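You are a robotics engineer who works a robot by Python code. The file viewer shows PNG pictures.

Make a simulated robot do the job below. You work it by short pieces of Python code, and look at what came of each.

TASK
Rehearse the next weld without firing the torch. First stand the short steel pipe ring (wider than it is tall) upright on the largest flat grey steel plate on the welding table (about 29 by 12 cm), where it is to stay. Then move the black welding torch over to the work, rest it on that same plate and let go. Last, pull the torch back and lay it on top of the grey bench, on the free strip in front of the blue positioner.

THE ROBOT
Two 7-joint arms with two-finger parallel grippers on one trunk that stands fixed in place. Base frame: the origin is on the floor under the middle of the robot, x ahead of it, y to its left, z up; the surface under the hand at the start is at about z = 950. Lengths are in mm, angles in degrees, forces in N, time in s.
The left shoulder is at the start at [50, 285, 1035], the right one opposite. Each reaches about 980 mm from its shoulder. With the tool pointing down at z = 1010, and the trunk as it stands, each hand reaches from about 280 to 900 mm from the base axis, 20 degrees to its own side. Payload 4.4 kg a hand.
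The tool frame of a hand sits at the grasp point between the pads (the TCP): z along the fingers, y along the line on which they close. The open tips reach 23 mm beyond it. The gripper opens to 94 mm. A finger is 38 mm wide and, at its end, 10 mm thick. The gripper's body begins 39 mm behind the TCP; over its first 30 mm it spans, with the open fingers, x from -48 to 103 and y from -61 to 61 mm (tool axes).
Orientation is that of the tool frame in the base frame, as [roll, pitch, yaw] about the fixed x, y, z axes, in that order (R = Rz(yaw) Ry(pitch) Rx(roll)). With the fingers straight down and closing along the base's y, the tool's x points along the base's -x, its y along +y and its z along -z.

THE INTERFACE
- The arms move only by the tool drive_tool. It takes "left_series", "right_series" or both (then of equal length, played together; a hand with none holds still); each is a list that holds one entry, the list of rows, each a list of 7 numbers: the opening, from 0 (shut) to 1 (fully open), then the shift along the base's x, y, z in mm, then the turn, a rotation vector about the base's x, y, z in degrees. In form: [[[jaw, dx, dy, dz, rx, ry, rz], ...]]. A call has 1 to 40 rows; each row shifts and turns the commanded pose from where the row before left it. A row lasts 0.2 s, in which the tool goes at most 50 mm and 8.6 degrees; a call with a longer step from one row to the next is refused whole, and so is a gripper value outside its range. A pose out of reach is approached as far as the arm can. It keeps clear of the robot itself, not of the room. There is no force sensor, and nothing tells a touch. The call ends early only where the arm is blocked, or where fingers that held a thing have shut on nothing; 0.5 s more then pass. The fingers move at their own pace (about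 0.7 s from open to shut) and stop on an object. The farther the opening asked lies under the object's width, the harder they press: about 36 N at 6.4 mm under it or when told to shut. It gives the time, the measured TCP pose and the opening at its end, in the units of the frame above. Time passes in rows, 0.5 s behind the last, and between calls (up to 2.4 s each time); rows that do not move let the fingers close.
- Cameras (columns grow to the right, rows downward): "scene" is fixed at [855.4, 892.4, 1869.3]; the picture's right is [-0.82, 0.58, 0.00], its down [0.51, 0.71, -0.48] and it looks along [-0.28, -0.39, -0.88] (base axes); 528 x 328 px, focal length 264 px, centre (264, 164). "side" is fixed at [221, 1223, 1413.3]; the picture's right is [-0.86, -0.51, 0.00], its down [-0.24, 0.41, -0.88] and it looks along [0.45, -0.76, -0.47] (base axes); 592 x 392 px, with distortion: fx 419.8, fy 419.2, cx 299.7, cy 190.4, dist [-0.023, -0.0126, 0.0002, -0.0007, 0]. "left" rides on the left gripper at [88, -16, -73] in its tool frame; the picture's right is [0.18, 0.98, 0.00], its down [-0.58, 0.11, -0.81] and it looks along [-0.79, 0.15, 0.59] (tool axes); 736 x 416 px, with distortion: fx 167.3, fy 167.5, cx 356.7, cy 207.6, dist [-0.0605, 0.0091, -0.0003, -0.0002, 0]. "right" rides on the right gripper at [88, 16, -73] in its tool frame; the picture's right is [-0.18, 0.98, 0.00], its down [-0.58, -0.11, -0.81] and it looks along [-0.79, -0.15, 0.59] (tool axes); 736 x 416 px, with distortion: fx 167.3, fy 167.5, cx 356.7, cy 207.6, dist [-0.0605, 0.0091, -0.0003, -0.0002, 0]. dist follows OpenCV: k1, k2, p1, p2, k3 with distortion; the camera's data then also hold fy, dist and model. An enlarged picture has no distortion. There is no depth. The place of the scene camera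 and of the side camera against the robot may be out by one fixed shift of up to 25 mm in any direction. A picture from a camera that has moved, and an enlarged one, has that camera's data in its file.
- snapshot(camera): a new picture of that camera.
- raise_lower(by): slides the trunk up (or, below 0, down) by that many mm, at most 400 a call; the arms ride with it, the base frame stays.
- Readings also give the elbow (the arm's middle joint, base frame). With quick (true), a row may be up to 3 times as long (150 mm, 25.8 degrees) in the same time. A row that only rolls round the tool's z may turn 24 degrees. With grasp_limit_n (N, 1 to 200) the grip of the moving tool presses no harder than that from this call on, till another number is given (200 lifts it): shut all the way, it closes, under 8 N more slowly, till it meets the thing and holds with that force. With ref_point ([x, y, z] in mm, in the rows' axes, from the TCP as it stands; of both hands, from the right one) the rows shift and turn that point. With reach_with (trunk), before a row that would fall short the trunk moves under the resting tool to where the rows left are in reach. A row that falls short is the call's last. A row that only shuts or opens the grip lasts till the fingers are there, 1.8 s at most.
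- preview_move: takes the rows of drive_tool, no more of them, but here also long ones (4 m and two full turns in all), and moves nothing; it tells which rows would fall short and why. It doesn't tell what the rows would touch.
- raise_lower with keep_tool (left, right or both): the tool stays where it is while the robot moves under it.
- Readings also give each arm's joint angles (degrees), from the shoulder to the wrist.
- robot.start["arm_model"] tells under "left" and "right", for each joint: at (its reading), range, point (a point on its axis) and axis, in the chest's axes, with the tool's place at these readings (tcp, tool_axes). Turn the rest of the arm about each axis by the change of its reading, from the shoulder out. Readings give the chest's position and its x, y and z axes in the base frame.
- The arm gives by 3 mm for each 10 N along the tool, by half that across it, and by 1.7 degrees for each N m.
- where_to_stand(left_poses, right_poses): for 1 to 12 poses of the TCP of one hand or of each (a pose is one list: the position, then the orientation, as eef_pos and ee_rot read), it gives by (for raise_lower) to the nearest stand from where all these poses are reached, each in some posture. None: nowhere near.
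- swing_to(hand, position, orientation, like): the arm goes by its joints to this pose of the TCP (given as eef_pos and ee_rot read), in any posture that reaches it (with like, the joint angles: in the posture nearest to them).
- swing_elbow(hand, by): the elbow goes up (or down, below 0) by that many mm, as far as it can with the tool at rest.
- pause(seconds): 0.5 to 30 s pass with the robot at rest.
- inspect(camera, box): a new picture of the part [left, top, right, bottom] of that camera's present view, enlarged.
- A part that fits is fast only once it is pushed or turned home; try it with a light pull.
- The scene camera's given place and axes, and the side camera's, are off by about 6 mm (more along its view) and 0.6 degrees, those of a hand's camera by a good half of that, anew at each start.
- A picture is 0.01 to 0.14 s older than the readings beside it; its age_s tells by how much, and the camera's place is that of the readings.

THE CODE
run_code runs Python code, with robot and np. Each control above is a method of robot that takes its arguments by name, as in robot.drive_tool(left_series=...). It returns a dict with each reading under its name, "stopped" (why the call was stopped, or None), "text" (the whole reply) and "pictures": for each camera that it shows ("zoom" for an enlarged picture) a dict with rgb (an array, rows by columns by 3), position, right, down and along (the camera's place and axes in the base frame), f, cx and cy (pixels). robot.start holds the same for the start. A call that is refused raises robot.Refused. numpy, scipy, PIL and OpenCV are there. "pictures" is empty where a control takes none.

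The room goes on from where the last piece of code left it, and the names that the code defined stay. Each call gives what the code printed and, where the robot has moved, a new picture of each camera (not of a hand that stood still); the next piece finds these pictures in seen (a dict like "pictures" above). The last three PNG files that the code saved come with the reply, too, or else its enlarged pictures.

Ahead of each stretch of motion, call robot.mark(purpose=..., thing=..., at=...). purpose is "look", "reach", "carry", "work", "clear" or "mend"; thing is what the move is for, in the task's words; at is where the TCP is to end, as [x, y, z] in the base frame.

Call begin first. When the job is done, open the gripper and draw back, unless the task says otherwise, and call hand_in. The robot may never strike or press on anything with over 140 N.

Request:
begin()

```text
The code runs in /workdir/runs/start0.
t: 0.0
left_eef_pos: [380.6, 572.5, 1206.5]
left_ee_rot: [180.0, 0.0, -180.0]
left_finger_gap: 94.1
left_joint angles: [16.3, 118.6, 8.5, 101.4, 123.8, -107.7, 14.7]
left_elbow: [11.3, 650.9, 1236.0]
right_eef_pos: [509.1, 40.0, 1225.0]
right_ee_rot: [-179.9, 0.1, 180.0]
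right_finger_gap: 94.1
right_joint angles: [113.7, 6.2, -70.3, 77.8, -69.5, 115.2, -99.6]
right_elbow: [430.4, -311.9, 1210.9]
trunk travel left (down, up): [-115.0, 449.0]
chest position: [-0.6, -0.6, 1035.7]
chest axes: [[1.0, 0.0, 0.0], [0.0, 1.0, 0.0], [0.0, 0.0, 1.0]]
at 0 s; pictures: scene, right, left, side
```

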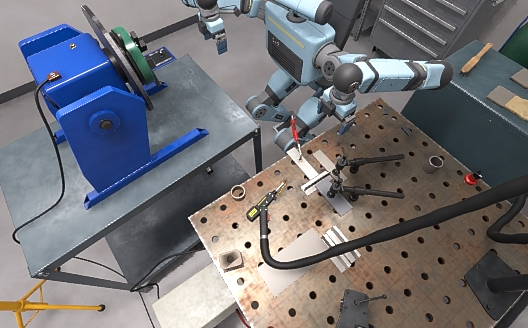

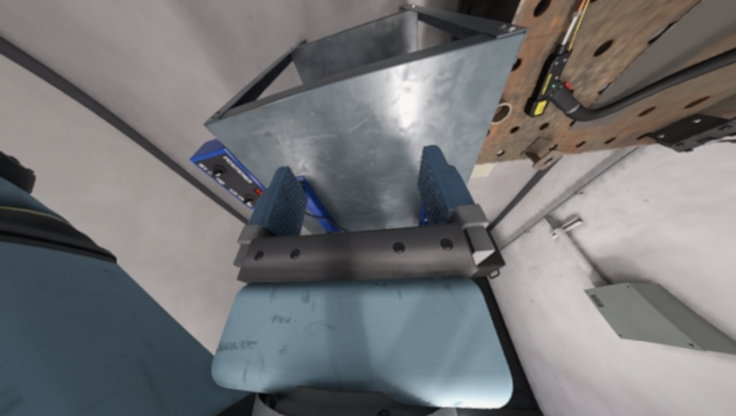

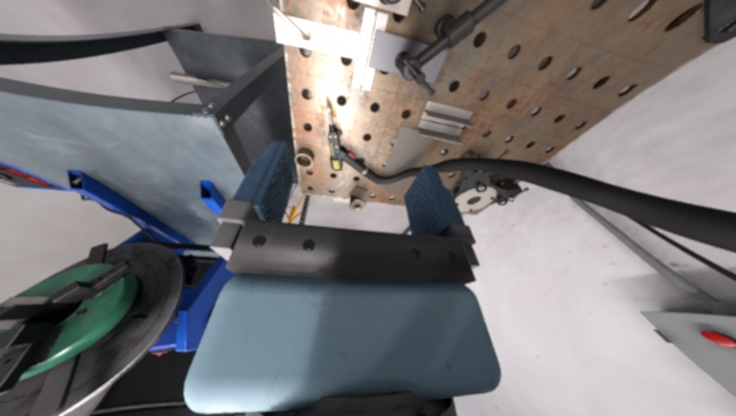

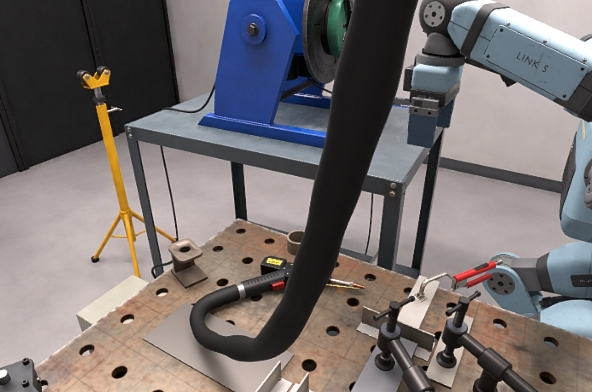

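```python
print(robot.start.keys())
print(robot.start['text'])
print(robot.start['arm_model'])
for k,v in robot.start['pictures'].items():
    print(k,{a:b for a,b in v.items() if a!='rgb'})
r1=robot.inspect(camera='scene',box=[190,130,400,300])
r2=robot.inspect(camera='side',box=[130,200,400,392])
print(r1['text'])
print({a:(b if a!='rgb' else b.shape) for a,b in r1['pictures']['zoom'].items()})
```

```text
dict_keys(['stopped', 'text', 't', 'left_eef_pos', 'left_ee_rot', 'left_finger_gap', 'left_joint angles', 'left_elbow', 'right_eef_pos', 'right_ee_rot', 'right_finger_gap', 'right_joint angles', 'right_elbow', 'trunk travel left (down, up)', 'chest position', 'chest axes', 'pictures', 'arm_model'])
t: 0.0
left_eef_pos: [380.6, 572.5, 1206.5]
left_ee_rot: [180.0, 0.0, -180.0]
left_finger_gap: 94.1
left_joint angles: [16.3, 118.6, 8.5, 101.4, 123.8, -107.7, 14.7]
left_elbow: [11.3, 650.9, 1236.0]
right_eef_pos: [509.1, 40.0, 1225.0]
right_ee_rot: [-179.9, 0.1, 180.0]
right_finger_gap: 94.1
right_joint angles: [113.7, 6.2, -70.3, 77.8, -69.5, 115.2, -99.6]
right_elbow: [430.4, -311.9, 1210.9]
trunk travel left (down, up): [-115.0, 449.0]
chest position: [-0.6, -0.6, 1035.7]
chest axes: [[1.0, 0.0, 0.0], [0.0, 1.0, 0.0], [0.0, 0.0, 1.0]]
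{'left': {'at': [16.32, 118.6, 8.49, 101.36, 123.77, -107.69, 14.74], 'range': [[-66.0, 170.0], [-23.0, 147.0], [-147.0, 147.0], [2.0, 144.0], [-164.0, 164.0], [-115.0, 115.0], [-172.0, 172.0]], 'point': [[50.0, 209.4, 0.0], [50.0, 285.0, 0.0], [33.1, 395.6, 57.9], [11.8, 652.3, 201.0], [130.7, 638.3, 250.5], [381.3, 572.4, 333.1], [381.3, 572.4, 278.1]], 'axis': [[0.0, -1.0, 0.0], [0.9597, 0.0, 0.281], [0.1345, -0.878, -0.4594], [0.3857, 0.4735, -0.7919], [-0.9214, 0.2423, -0.3039], [-0.2543, -0.9671, -0.0001], [0.0, -0.0001, 1.0]], 'slides': [False, False, False, False, False, False, False], 'tcp': [381.3, 572.4, 171.1], 'tool_axes': [[-1.0, -0.0002, 0.0], [-0.0002, 1.0, 0.0001], [0.0, 0.0001, -1.0]]}, 'right': {'at': [113.69, 6.15, -70.33, 77.82, -69.5, 115.16, -99.55], 'range': [[-66.0, 170.0], [-23.0, 147.0], [-147.0, 147.0], [2.0, 144.0], [-164.0, 164.0], [-115.0, 115.0], [-172.0, 172.0]], 'point': [[50.0, -209.4, 0.0], [50.0, -285.0, 0.0], [164.7, -298.5, 50.3], [431.5, -311.3, 174.8], [468.7, -203.1, 235.5], [509.6, 39.7, 351.2], [509.6, 39.7, 296.2]], 'axis': [[0.0, -1.0, 0.0], [0.4018, 0.0, -0.9157], [0.9104, -0.1072, 0.3995], [-0.4114, -0.3347, 0.8478], [0.1501, 0.8926, 0.4252], [-0.9861, 0.1659, 0.0], [0.0, 0.0, -1.0]], 'slides': [False, False, False, False, False, False, False], 'tcp': [509.6, 39.7, 189.2], 'tool_axes': [[-1.0, -0.0001, 0.0], [-0.0001, 1.0, 0.0], [0.0, 0.0, -1.0]]}}
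scene {'position': array([ 855.4,  892.4, 1869.3]), 'right': array([-0.8164,  0.5775,  0.    ]), 'down': array([ 0.5058,  0.715 , -0.4826]), 'along': array([-0.2787, -0.394 , -0.8758]), 'f': 264.2, 'cx': 264.0, 'cy': 164.0, 'age_s': 0.046}
right {'position': array([ 420.6,   57. , 1297.6]), 'right': array([1.838e-01, 9.829e-01, 8.000e-04]), 'down': array([ 0.5818, -0.1095,  0.8059]), 'along': array([ 0.7923, -0.1476, -0.592 ]), 'f': 167.3, 'cx': 356.7, 'cy': 207.6, 'fy': 167.5, 'dist': array([-0.0605,  0.0091, -0.0003, -0.0002,  0.    ]), 'model': 'radial', 'age_s': 0.027}
left {'position': array([ 294.1,  555.4, 1279.1]), 'right': array([-1.838e-01,  9.830e-01, -8.000e-04]), 'down': array([0.5804, 0.1092, 0.8069]), 'along': array([ 0.7933,  0.1479, -0.5907]), 'f': 167.3, 'cx': 356.7, 'cy': 207.6, 'fy': 167.5, 'dist': array([-0.0605,  0.0091, -0.0003, -0.0002,  0.    ]), 'model': 'radial', 'age_s': 0.027}
side {'position': array([ 221. , 1223. , 1413.3]), 'right': array([-0.8593, -0.5115,  0.    ]), 'down': array([-0.2415,  0.4056, -0.8816]), 'along': array([ 0.451 , -0.7575, -0.472 ]), 'f': 419.8, 'cx': 299.7, 'cy': 190.4, 'fy': 419.2, 'dist': array([-0.023 , -0.0126,  0.0002, -0.0007,  0.    ]), 'model': 'radial', 'age_s': 0.097}
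1.93 times; it has an f, cx and cy of its own
{'position': array([ 855.4,  892.4, 1869.3]), 'right': array([-0.8164,  0.5775,  0.    ]), 'down': array([ 0.5058,  0.715 , -0.4826]), 'along': array([-0.2787, -0.394 , -0.8758]), 'f': 509.7, 'cx': 204.2, 'cy': 65.6, 'age_s': 0.046, 'rgb': (328, 528, 3)}
at 0 s; pictures: 002_zoom.png, 003_zoom.png
```

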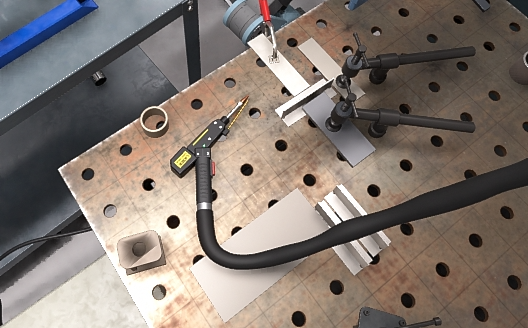

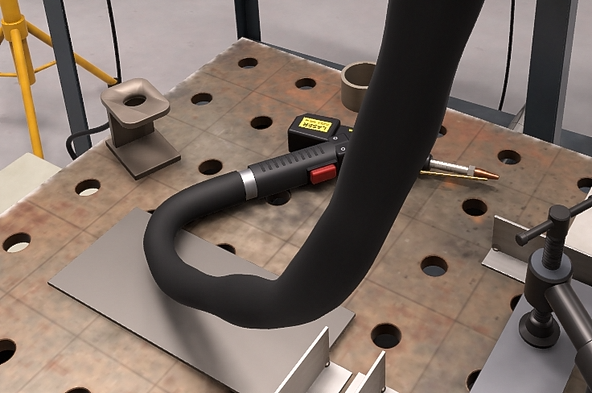

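```python
import cv2
from PIL import Image
Z={}
def zoom(name,cam,box):
    r=robot.inspect(camera=cam,box=box)
    p=r['pictures']['zoom']; Z[name]=p
    return p
def save(p,fn,s=1):
    im=Image.fromarray(p['rgb'] if isinstance(p,dict) else p)
    if s!=1: im=im.resize((int(im.width*s),int(im.height*s)),Image.LANCZOS)
    im.save(fn)
save(zoom('s_torch','scene',[220,170,308,225]),'a.png',2)
save(zoom('s_right','scene',[380,100,528,328]),'b.png',2)
save(zoom('s_bench','scene',[0,20,280,290]),'c.png',2)
```

```text
at 0 s; pictures: a.png, b.png, c.png
```

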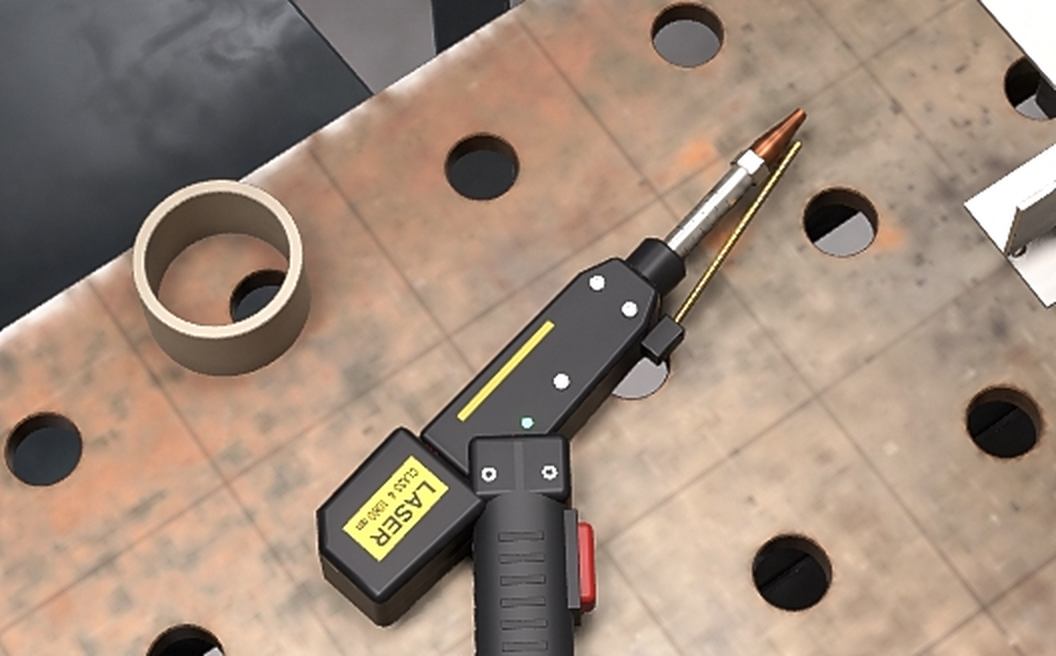

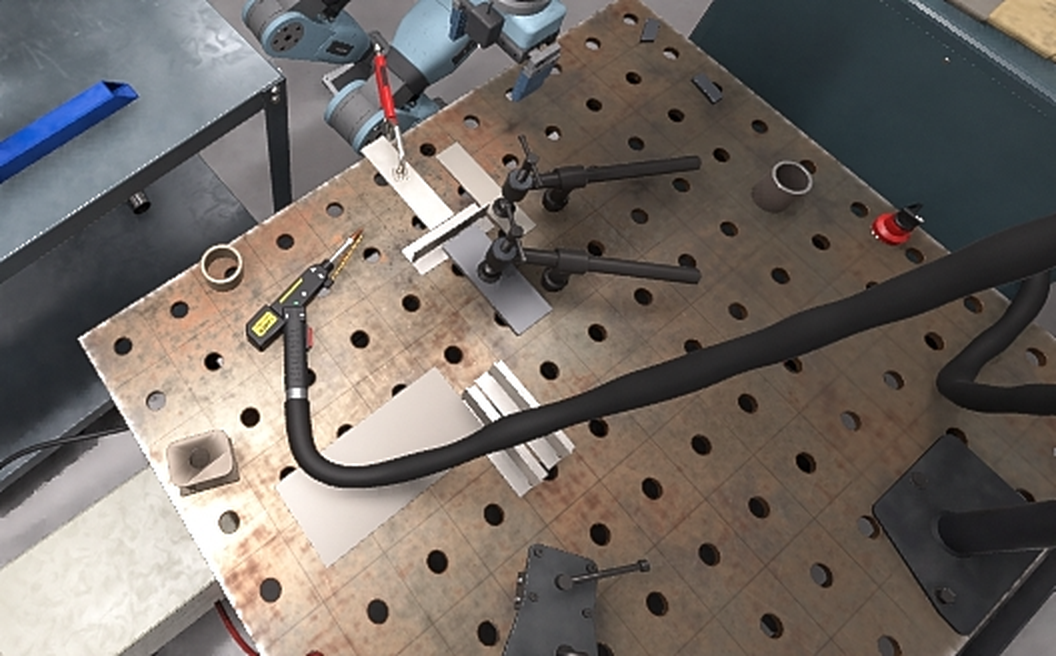

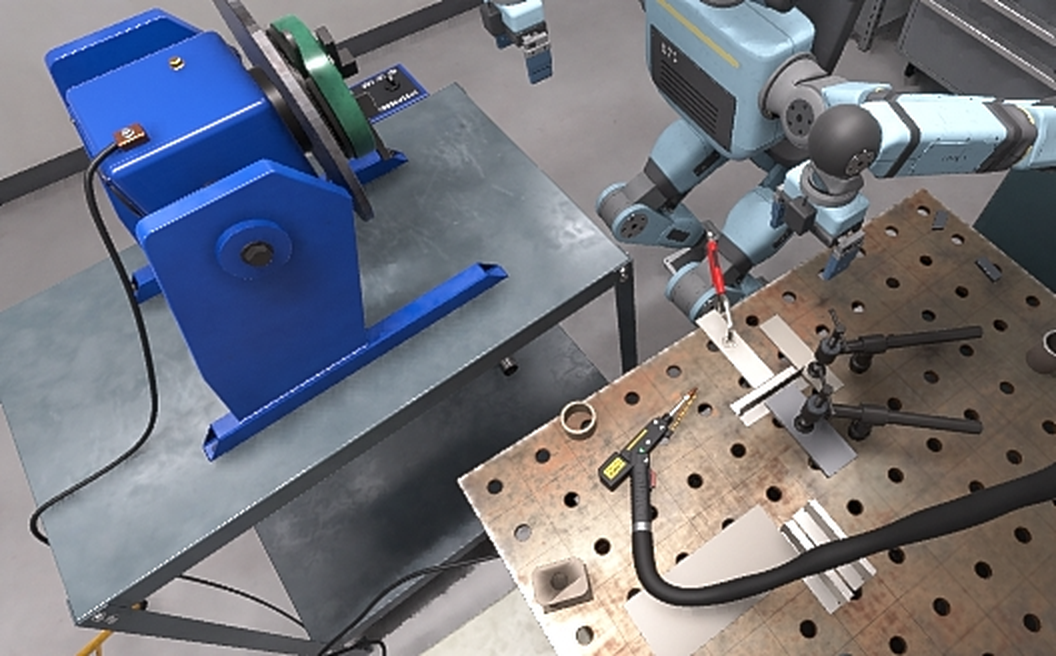

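```python
def ray(p,u,v):
    fy=p.get('fy',p['f'])
    if 'dist' in p and p.get('dist') is not None:
        K=np.array([[p['f'],0,p['cx']],[0,fy,p['cy']],[0,0,1]])
        x,y=cv2.undistortPointsIter(np.array([[[u,v]]],float),K,np.array(p['dist']),None,None,(cv2.TERM_CRITERIA_COUNT|cv2.TERM_CRITERIA_EPS,100,1e-9))[0,0]
    else:
        x=(u-p['cx'])/p['f']; y=(v-p['cy'])/fy
    d=x*np.array(p['right'])+y*np.array(p['down'])+np.array(p['along'])
    return np.array(p['position'],float),d/np.linalg.norm(d)
def onz(p,u,v,z):
    o,d=ray(p,u,v); return o+d*(z-o[2])/d[2]
def tri(*obs):
    A=np.zeros((3,3));b=np.zeros(3);rs=[]
    for p,u,v in obs:
        o,d=ray(p,u,v);M=np.eye(3)-np.outer(d,d);A+=M;b+=M@o;rs.append((o,M))
    X=np.linalg.solve(A,b)
    return X.round(1),[round(float(np.linalg.norm(M@(X-o))),1) for o,M in rs]
def proj(p,X):
    X=np.atleast_2d(np.array(X,float))-p['position']
    c=np.stack([X@p['right'],X@p['down'],X@p['along']],1)
    x=c[:,0]/c[:,2];y=c[:,1]/c[:,2]
    if p.get('dist') is not None:
        k1,k2,p1,p2,k3=p['dist'];r2=x*x+y*y;k=1+k1*r2+k2*r2**2+k3*r2**3
        x,y=x*k+2*p1*x*y+p2*(r2+2*x*x),y*k+p1*(r2+2*y*y)+2*p2*x*y
    return np.stack([p['cx']+p['f']*x,p['cy']+p.get('fy',p['f'])*y],1)
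save(zoom('s_plate','scene',[240,215,372,297]),'a.png',2)
save(zoom('d_plate','side',[130,270,310,392]),'b.png',2)
save(zoom('d_torch','side',[230,210,380,310]),'c.png',2)
```

```text
at 0 s; pictures: a.png, b.png, c.png
```

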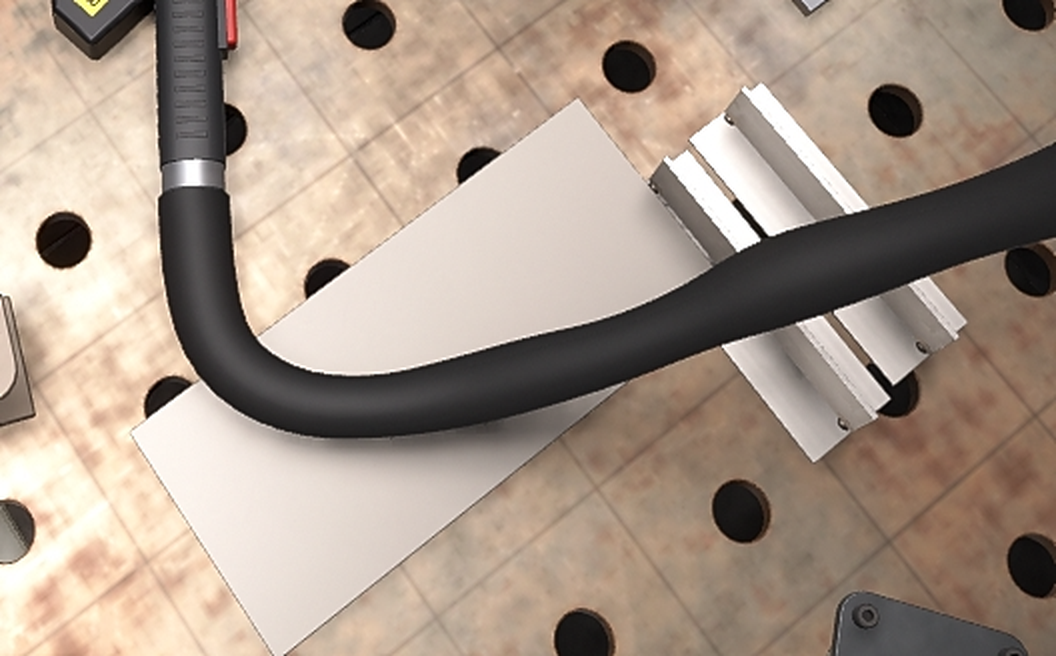

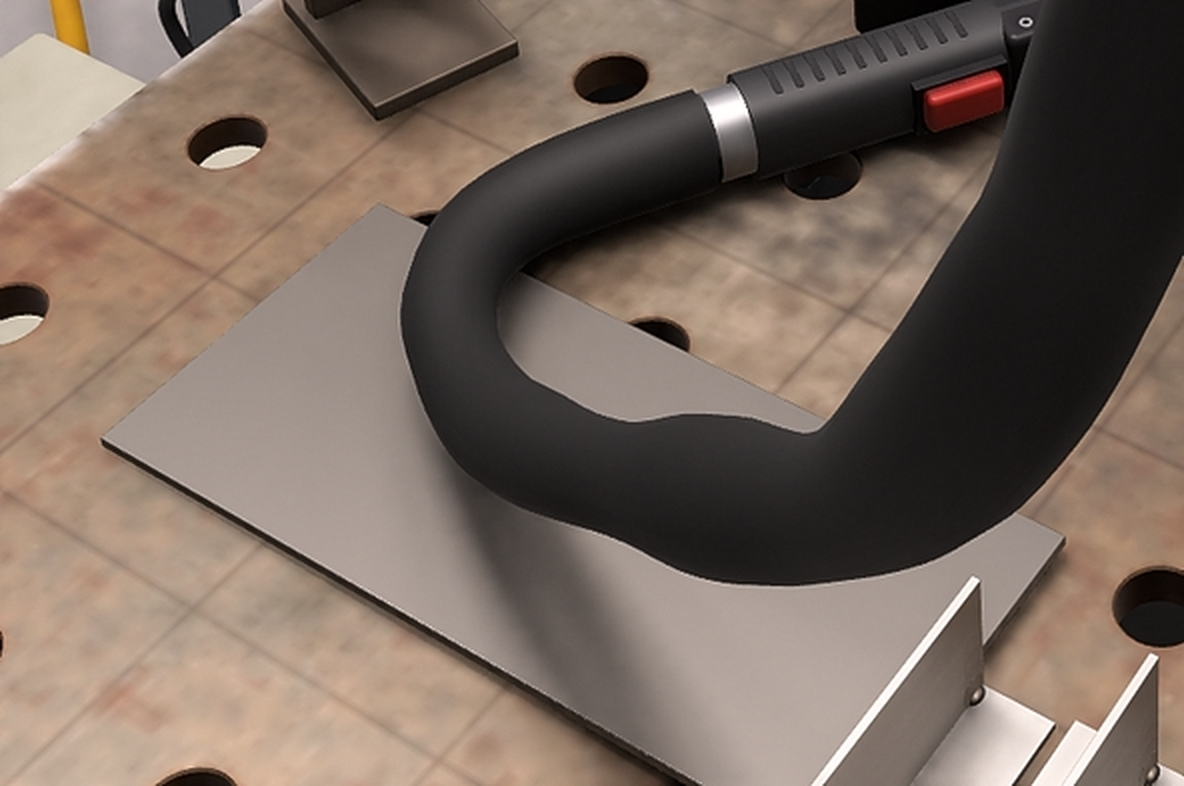

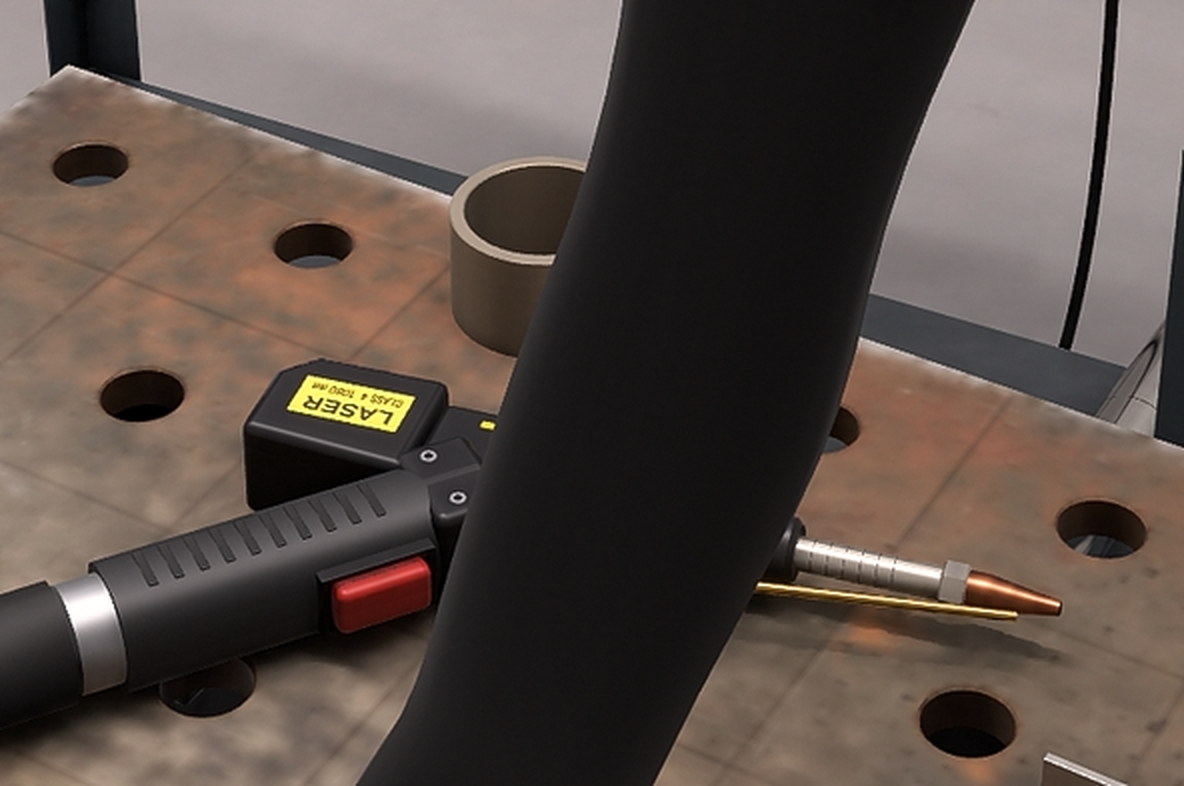

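```python
def H(n,u,v,s=2): return (Z[n],(u+0.5)/s-0.5,(v+0.5)/s-0.5)
print('plate c1',tri(H('s_plate',131,431),H('d_plate',381,203)))
print('plate c2',tri(H('s_plate',279,660),H('d_plate',102,440)))
print('plate c3',tri(H('s_plate',578,99),H('d_plate',1065,538)))
print('tip',tri(H('s_torch',803,112),H('d_torch',1061,607)))
print('screw1',tri(H('s_torch',488,473),H('d_torch',428,456)))
print('screw2',tri(H('s_torch',549,472),H('d_torch',458,497)))
print('hole',tri(H('s_torch',841,222),H('d_torch',967,723)))
print('hole',tri(H('s_torch',687,35),H('d_torch',1101,529)))
print('hole',tri(H('s_torch',44,448),H('d_torch',313,244)))
save(zoom('l_torch','left',[280,90,420,215]),'a.png',2)
save(zoom('r_torch','right',[480,0,640,170]),'b.png',2)
save(zoom('l_plate','left',[350,90,490,200]),'c.png',2)
```

```text
plate c1 (array([796.1, 755.8, 759.8]), [5.2, 5.2])
plate c2 (array([796.4, 878.3, 759.8]), [5.7, 5.7])
plate c3 (array([512.7, 759.5, 767.6]), [3.2, 3.2])
tip (array([467.2, 526.4, 777.7]), [1.5, 1.5])
screw1 (array([650.4, 577.9, 792. ]), [2.8, 2.8])
screw2 (array([632.3, 590.2, 792.6]), [3.0, 3.0])
hole (array([477.7, 565.8, 760.4]), [1.6, 1.6])
hole (array([477.6, 467.2, 759.3]), [1.3, 1.3])
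hole (array([771.9, 464.2, 755.9]), [3.4, 3.4])
at 0 s; pictures: a.png, b.png, c.png
```

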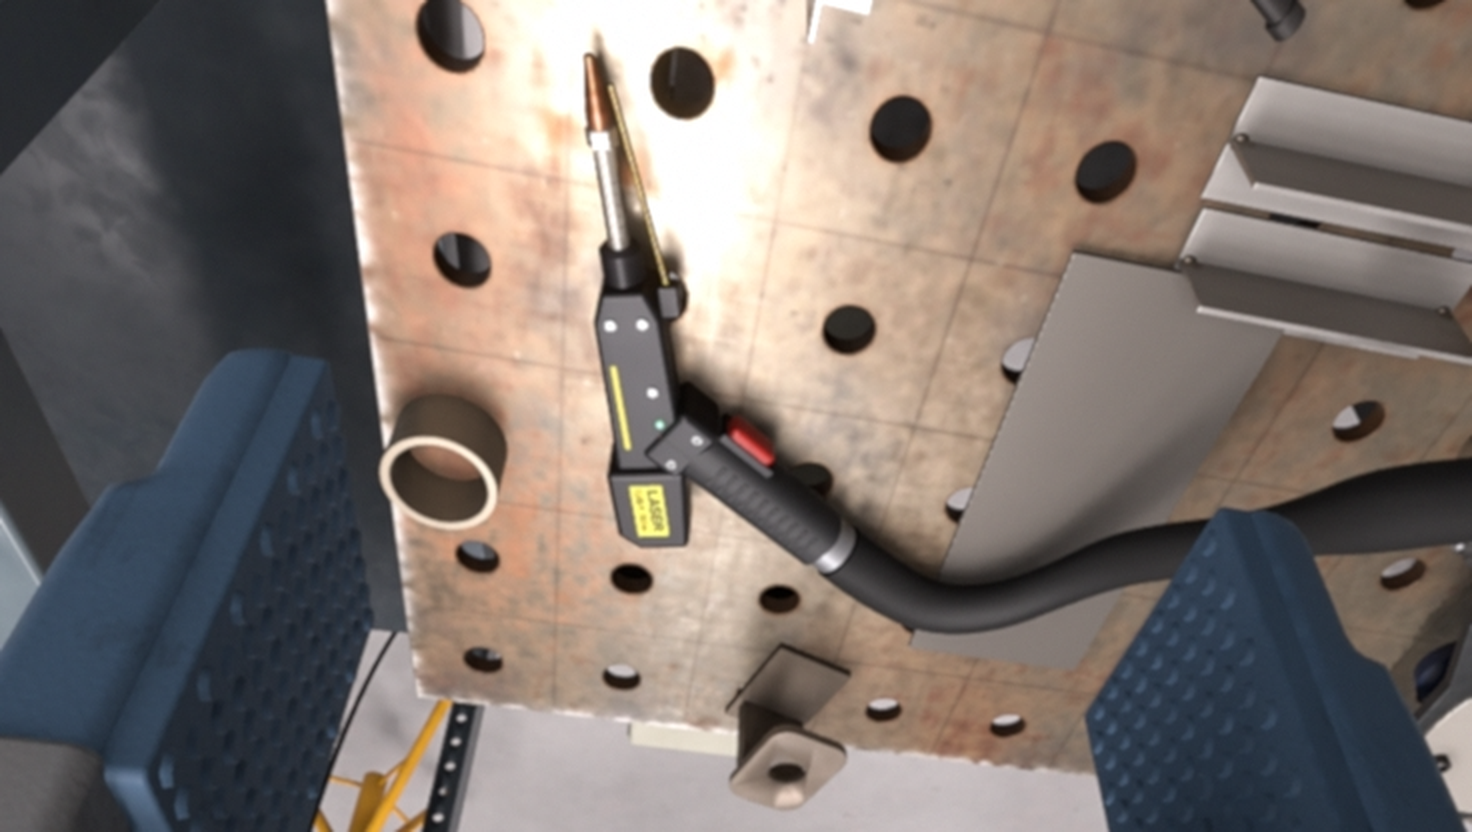

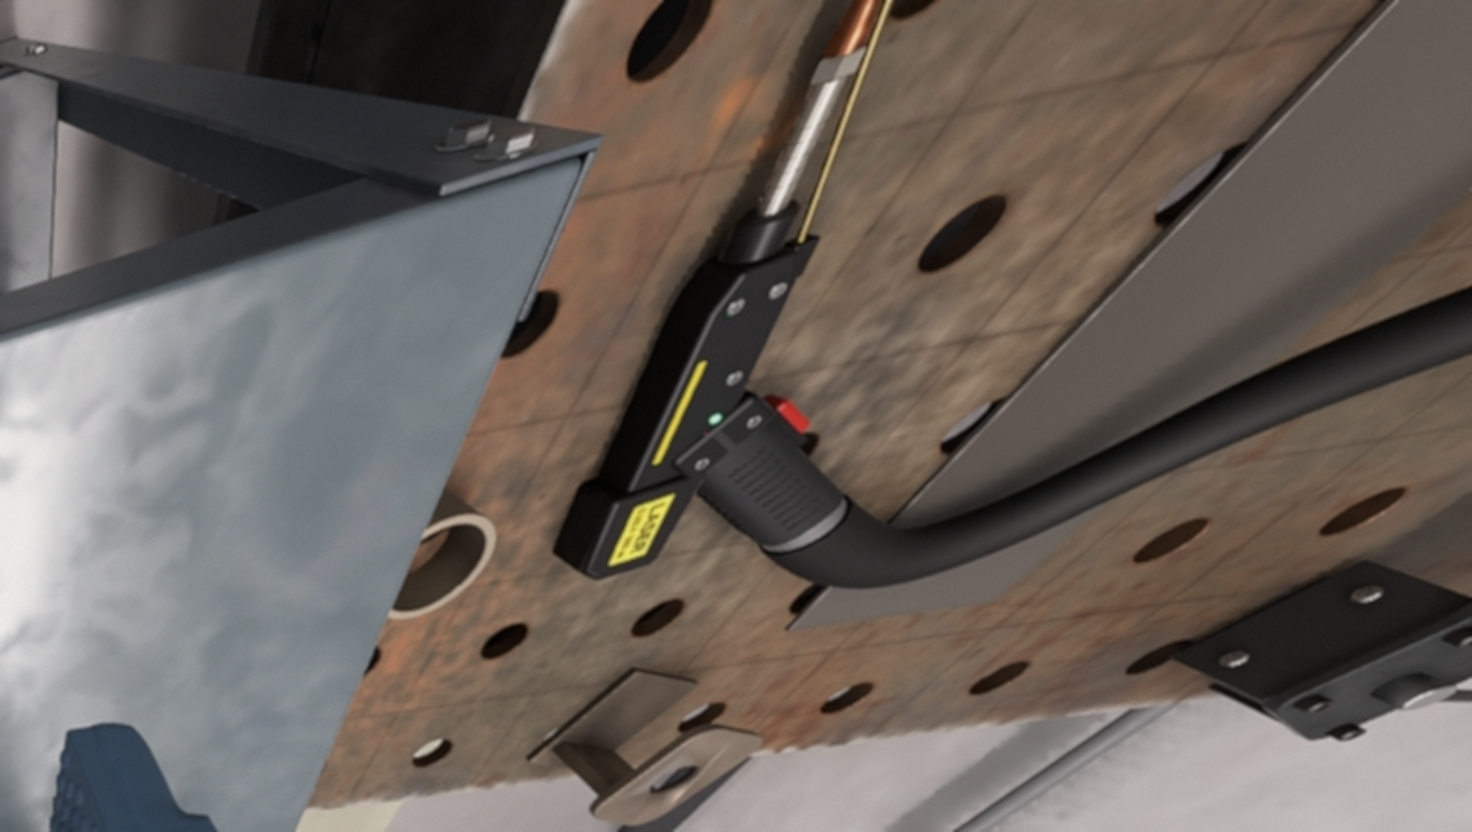

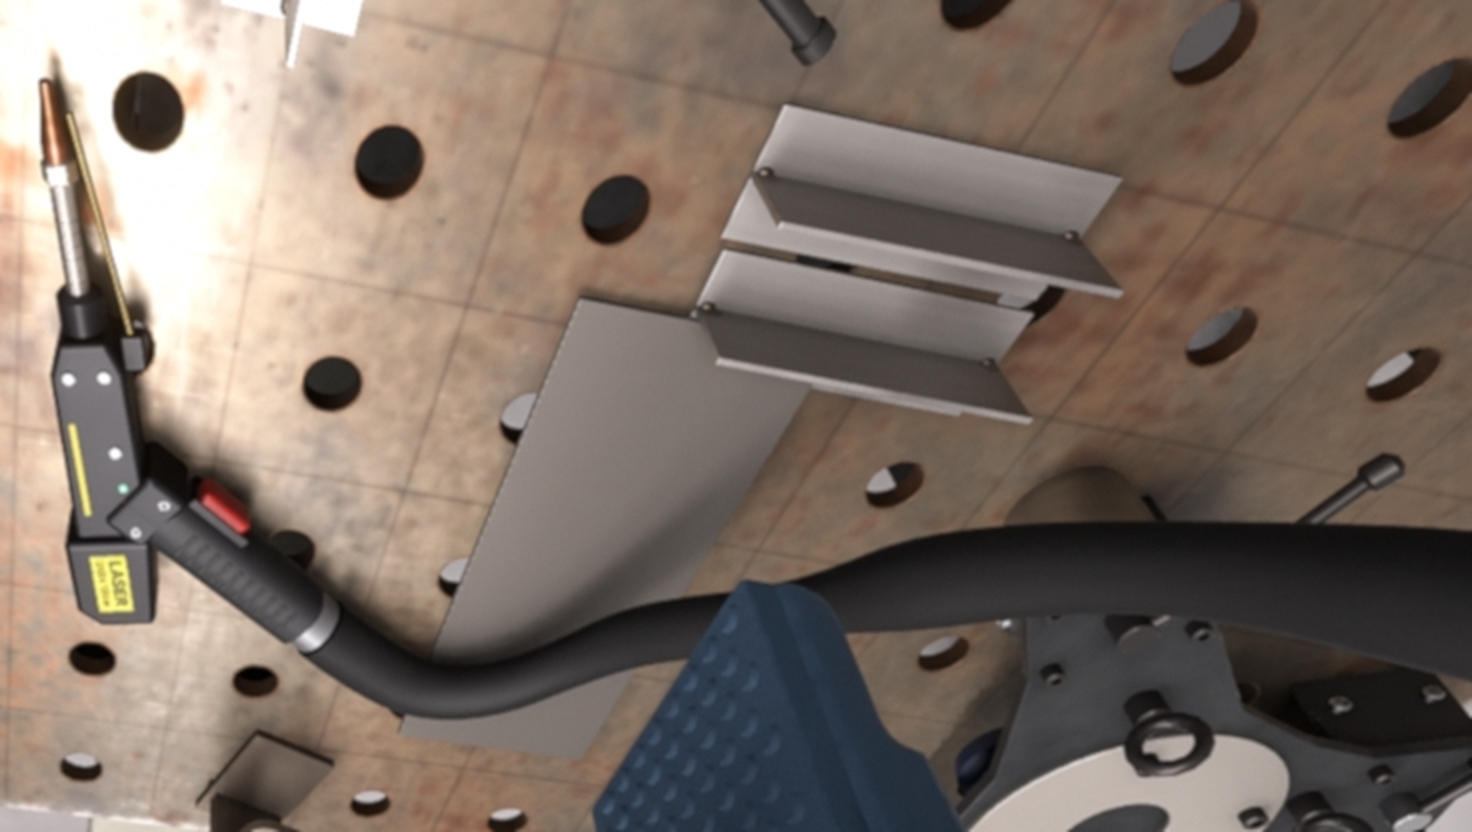

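```python
from scipy.optimize import least_squares
from scipy.spatial.transform import Rotation as Rot
holes={'s_torch':[(687,35),(482,167),(44,448),(841,222),(1003,423),(792,572)],
's_plate':[(369,24),(629,66),(64,239),(895,110),(741,511)],
'd_torch':[(90,164),(313,244),(143,395),(1101,529),(967,723)],
'd_plate':[(611,78),(227,142)],
'l_torch':[(450,35),(462,259),(683,82),(901,128),(1106,171),(849,329),(478,556),(483,659),(632,578),(621,676),(779,598),(884,708),(1007,724),(1358,420),(1402,573)],
'l_plate':[(1207,42),(1221,336),(1402,375),(1428,97)],
'r_torch':[(962,234),(504,640),(657,618),(432,752),(847,697),(999,677),(1171,540),(1363,511)]}
hobs=[]
for n,l in holes.items():
    for u,v in l:
        X=onz(*H(n,u,v),760)
        i=round((X[0]-477)/100);j=round((X[1]-467)/100)
        hobs.append((n,u,v,i,j)); print(n,X.round(0)[:2],i,j)
```

```text
s_torch [479. 469.] 0 0
s_torch [578. 469.] 1 0
s_torch [774. 469.] 3 0
s_torch [479. 567.] 0 1
s_torch [480. 665.] 0 2
s_torch [578. 665.] 1 2
s_plate [578. 665.] 1 2
s_plate [479. 763.] 0 3
s_plate [775. 664.] 3 2
s_plate [380. 862.] -1 4
s_plate [579. 960.] 1 5
d_torch [864. 465.] 4 0
d_torch [767. 465.] 3 0
d_torch [767. 563.] 3 1
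d_torch [477. 466.] 0 0
d_torch [477. 564.] 0 1
d_plate [768. 659.] 3 2
d_plate [863. 757.] 4 3
l_torch [494. 451.] 0 0
l_torch [591. 451.] 1 0
l_torch [493. 549.] 0 1
l_torch [494. 647.] 0 2
l_torch [494. 744.] 0 3
l_torch [592. 646.] 1 2
l_torch [785. 451.] 3 0
l_torch [883. 450.] 4 0
l_torch [786. 548.] 3 1
l_torch [883. 547.] 4 1
l_torch [786. 645.] 3 2
l_torch [882. 743.] 4 3
l_torch [883. 840.] 4 4
l_torch [592. 939.] 1 5
l_torch [ 690. 1036.] 2 6
l_plate [397. 938.] -1 5
l_plate [ 495. 1038.] 0 6
l_plate [ 496. 1136.] 0 7
l_plate [ 397. 1037.] -1 6
r_torch [600. 644.] 1 2
r_torch [794. 542.] 3 1
r_torch [796. 641.] 3 2
r_torch [891. 540.] 4 1
r_torch [896. 838.] 4 4
r_torch [897. 938.] 4 5
r_torch [800. 940.] 3 5
r_torch [ 801. 1040.] 3 6
at 0 s; pictures: none, as the robot has not moved
```

```python
cams='sdlr'
def corr(p,c,x):
    k=cams.index(c); d=x[8+6*k:14+6*k]
    q=dict(p); R=Rot.from_rotvec(np.radians(d[3:])).as_matrix()
    A=np.stack([p['right'],p['down'],p['along']],1)
    U,_,Vt=np.linalg.svd(A);A=U@Vt
    q['position']=np.array(p['position'])+A@d[:3]+(x[5:8] if c in 'sd' else 0)
    A=A@R
    q['right'],q['down'],q['along']=A.T
    return q
pts={'c1':[('s_plate',131,431),('d_plate',381,203),('l_torch',909,647),('r_torch',787,629)],
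'c3':[('s_plate',578,99),('d_plate',1065,538),('l_torch',1073,253)],
'c2':[('d_plate',102,440),('l_torch',1078,668)],
'tip':[('s_torch',803,112),('d_torch',1061,607),('l_torch',590,55)],
'sc1':[('s_torch',488,473),('d_torch',428,456),('l_torch',671,465),('r_torch',702,464)],
'sc2':[('s_torch',549,472),('d_torch',458,497),('l_torch',697,441),('r_torch',754,421)],
'sc3':[('s_torch',597,283),('l_torch',610,326),('r_torch',735,306)],
'sc4':[('s_torch',629,309),('l_torch',642,325),('r_torch',778,291)],
'sc5':[('s_torch',561,381),('l_torch',653,393),('r_torch',734,378)],
'led':[('s_torch',527,423),('l_torch',660,425),('r_torch',715,419)]}
names=list(pts)
def res(x):
    r=[]
    a=np.radians(x[3]);pit=x[4]
    for n,u,v,i,j in hobs:
        X=np.array([x[0]+pit*(i*np.cos(a)-j*np.sin(a)),x[1]+pit*(i*np.sin(a)+j*np.cos(a)),x[2]])
        _,uu,vv=H(n,u,v); r+=list((proj(corr(Z[n],n[0],x),X)[0]-[uu,vv])/0.7)
    for k,nm in enumerate(names):
        X=x[32+3*k:35+3*k]
        for n,u,v in pts[nm]:
            _,uu,vv=H(n,u,v); r+=list((proj(corr(Z[n],n[0],x),X)[0]-[uu,vv])/0.7)
    r+=list(x[5:8]/15); r.append((pit-100)/1.0)
    for k in range(4):
        d=x[8+6*k:14+6*k]; s=1 if k<2 else 0.55
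        r+=list(d[:3]/(np.array([3.5,3.5,6])*s))+list(d[3:]/(0.4*s))
    return np.array(r)
x0=np.zeros(32+3*len(names));x0[:5]=[490,450,750,0,100]
for k,nm in enumerate(names): x0[32+3*k:35+3*k]=tri(*[H(*o) for o in pts[nm]])[0]
sol=least_squares(res,x0);XC=sol.x
np.set_printoptions(suppress=True,precision=2,linewidth=150)
sd=np.sqrt(np.diag(np.linalg.inv(sol.jac.T@sol.jac)))
print(XC[:8],sd[:8]);print(XC[8:32].reshape(4,6));print(np.sqrt(np.mean(sol.fun**2)))
for k,nm in enumerate(names): print(nm,XC[32+3*k:35+3*k])
def C(n,u,v,s=2): return (corr(Z[n],n[0],XC),(u+0.5)/s-0.5,(v+0.5)/s-0.5)
```

```text
[498.94 448.2  749.6   -0.18  99.58  16.28  -3.05   7.77] [2.34 1.67 3.12 0.13 0.44 4.35 5.03 4.1 ]
[[-1.26 -0.43  6.12  0.1  -0.56  0.29]
 [-1.43 -1.27 -5.72 -0.19 -0.03  0.08]
 [ 0.49  0.71 -0.07 -0.06 -0.14 -0.05]
 [-0.6  -0.85  0.14 -0.21  0.02 -0.44]]
0.5099419374744442
c1 [822.86 743.52 753.55]
c3 [535.55 745.23 756.57]
c2 [820.99 869.42 755.66]
tip [488.49 508.69 768.61]
sc1 [674.65 562.84 786.14]
sc2 [656.36 574.98 786.26]
sc3 [599.19 525.03 784.29]
sc4 [595.83 540.52 784.93]
sc5 [632.62 548.92 784.83]
led [651.99 554.53 784.11]
at 0 s; pictures: none, as the robot has not moved
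```

```python
save(zoom('s_b2','scene',[130,30,280,170]),'a.png',2)
save(zoom('d_b2','side',[270,40,470,220]),'b.png',2)
save(zoom('r_b2','right',[190,0,560,240]),'c.png',2)
```

```text
at 0 s; pictures: a.png, b.png, c.png
```

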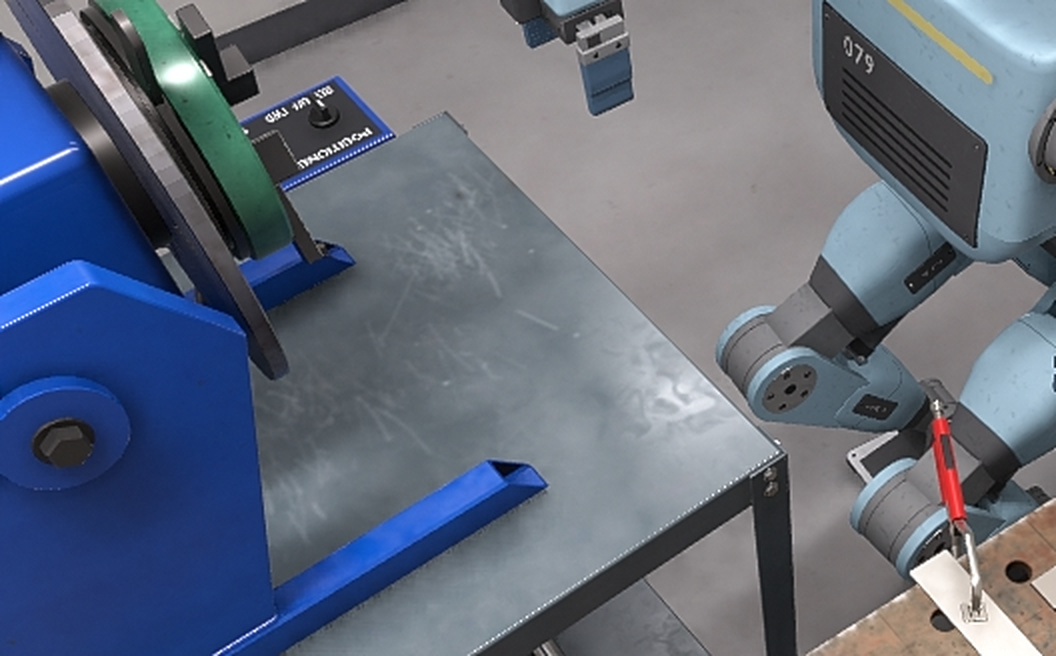

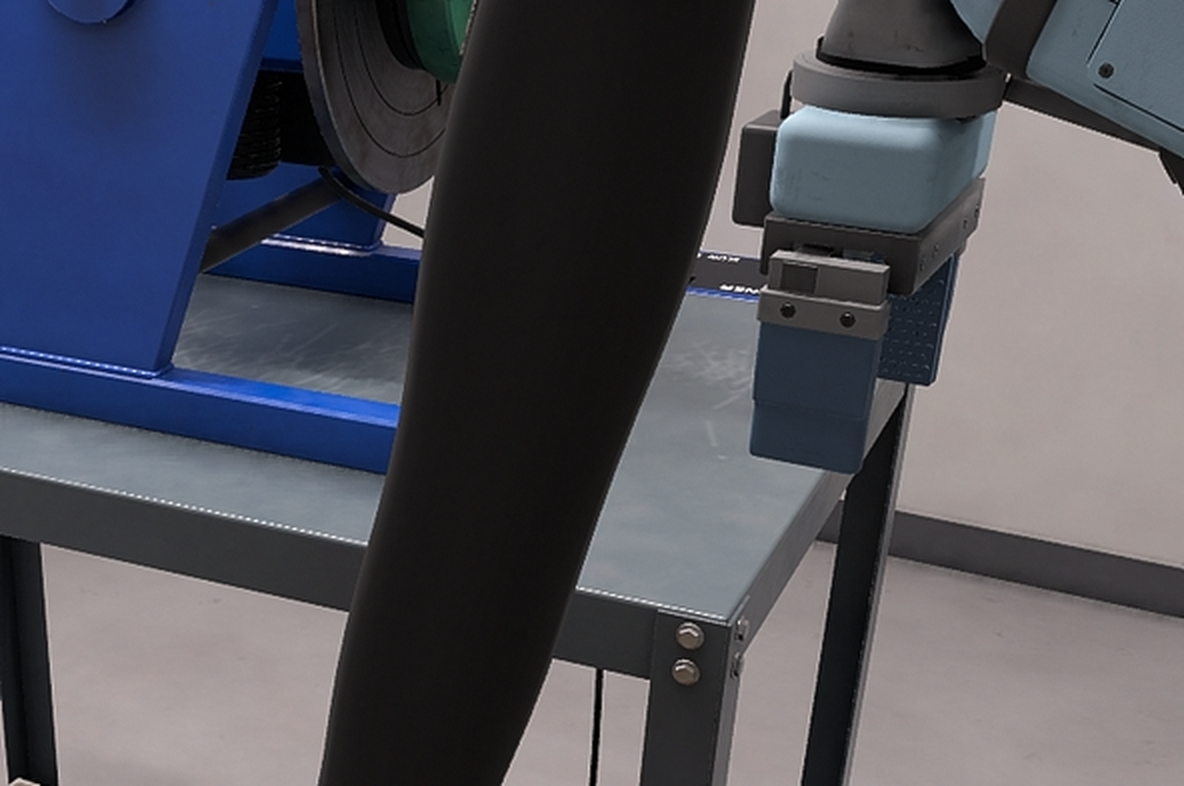

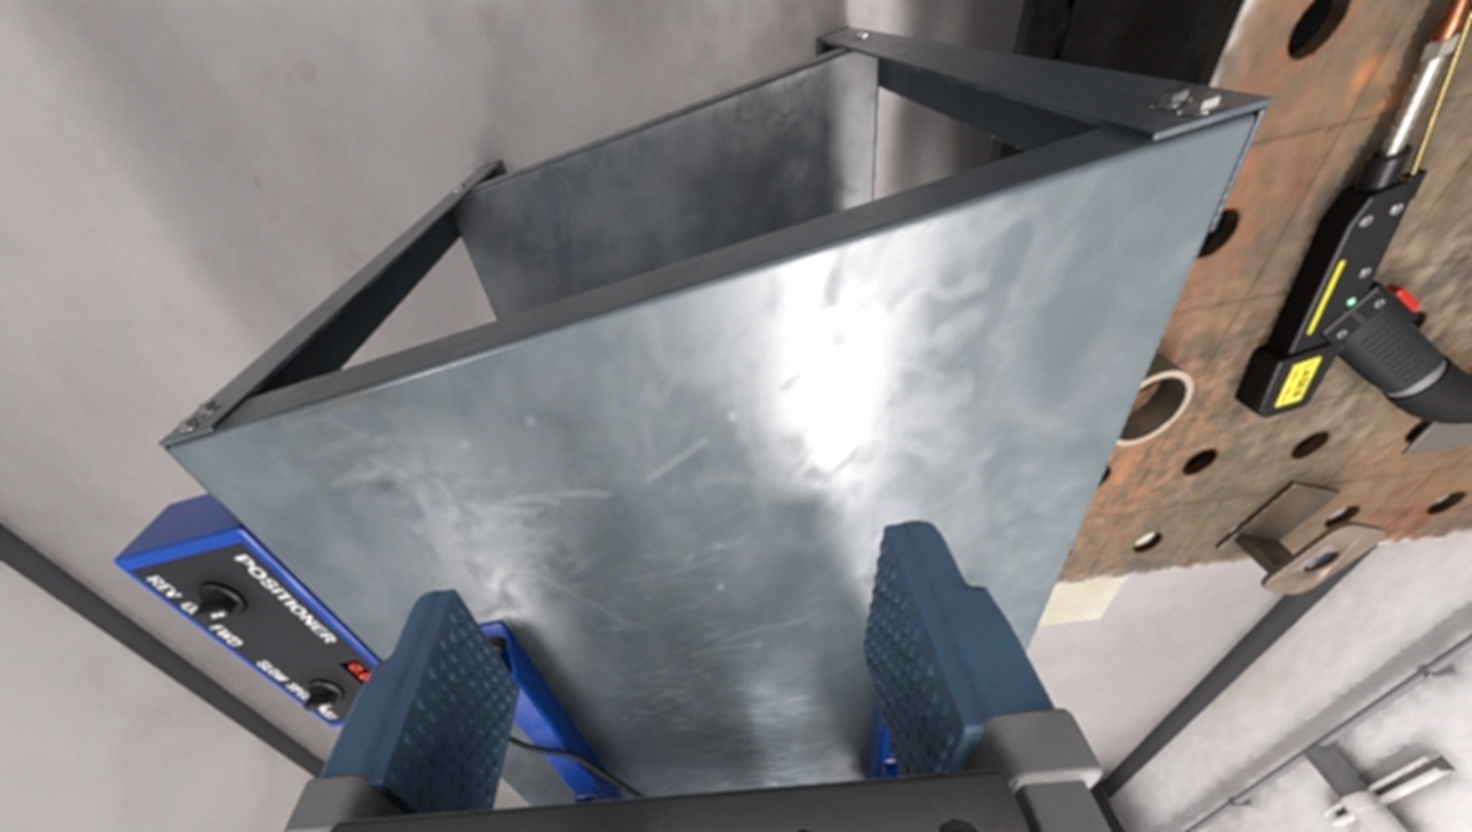

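```python
print('bench corner L',tri(C('s_b2',781,453),C('d_b2',729,617),C('r_b2',1256,113)))
print('bench corner R',tri(C('s_b2',446,114),C('r_b2',170,447)))
for nm,o in {'footL a':C('s_b2',548,486),'footL b':C('s_b2',527,463),'footR':C('s_b2',355,263),'edge':C('s_b2',455,655)}.items(): print(nm,onz(*o,950))
def topdown(n,z,xr,yr,s=2,fn=None,pic=None):
    p=pic if pic is not None else corr(Z[n],n[0],XC)
    # image: up = +x, left = +y
    xs=np.arange(xr[1],xr[0],-1/s);ys=np.arange(yr[1],yr[0],-1/s)
    Y,X=np.meshgrid(ys,xs)
    uv=proj(p,np.stack([X.ravel(),Y.ravel(),np.full(X.size,z)],1)).astype(np.float32)
    im=cv2.remap(p['rgb'],uv[:,0].reshape(X.shape),uv[:,1].reshape(X.shape),cv2.INTER_CUBIC).copy()
    ov=im.copy()
    for x in range(int(np.ceil(xr[0]/50))*50,xr[1],50):
        r=int((xr[1]-x)*s);cv2.line(ov,(0,r),(im.shape[1],r),(0,255,255),1);cv2.putText(ov,f'x{x}',(2,r-3),0,0.45,(0,255,0),1)
    for y in range(int(np.ceil(yr[0]/50))*50,yr[1],50):
        c=int((yr[1]-y)*s);cv2.line(ov,(c,0),(c,im.shape[0]),(0,255,255),1);cv2.putText(ov,f'y{y}',(c+2,12),0,0.45,(0,255,0),1)
    im=cv2.addWeighted(im,0.4,ov,0.6,0)
    if fn: save(im,fn)
    return im
zoom('s_all','scene',[190,140,370,300])
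topdown('s_all',785,(400,950),(380,1000),1.8,'a.png');
topdown('s_bench',950,(300,1000),(-400,450),1.2,'b.png');
topdown('l_torch',785,(450,850),(380,800),2.4,'c.png');
```

```text
bench corner L (array([493.4, 297.9, 949. ]), [1.9, 1.6, 0.5])
bench corner R (array([ 531.1, -303.1,  948. ]), [0.6, 0.6])
footL a [689.41 206.15 950.  ]
footL b [692.36 172.17 950.  ]
footR [ 712.24 -153.05  950.  ]
edge [839.59 312.6  950.  ]
at 0 s; pictures: a.png, b.png, c.png
```

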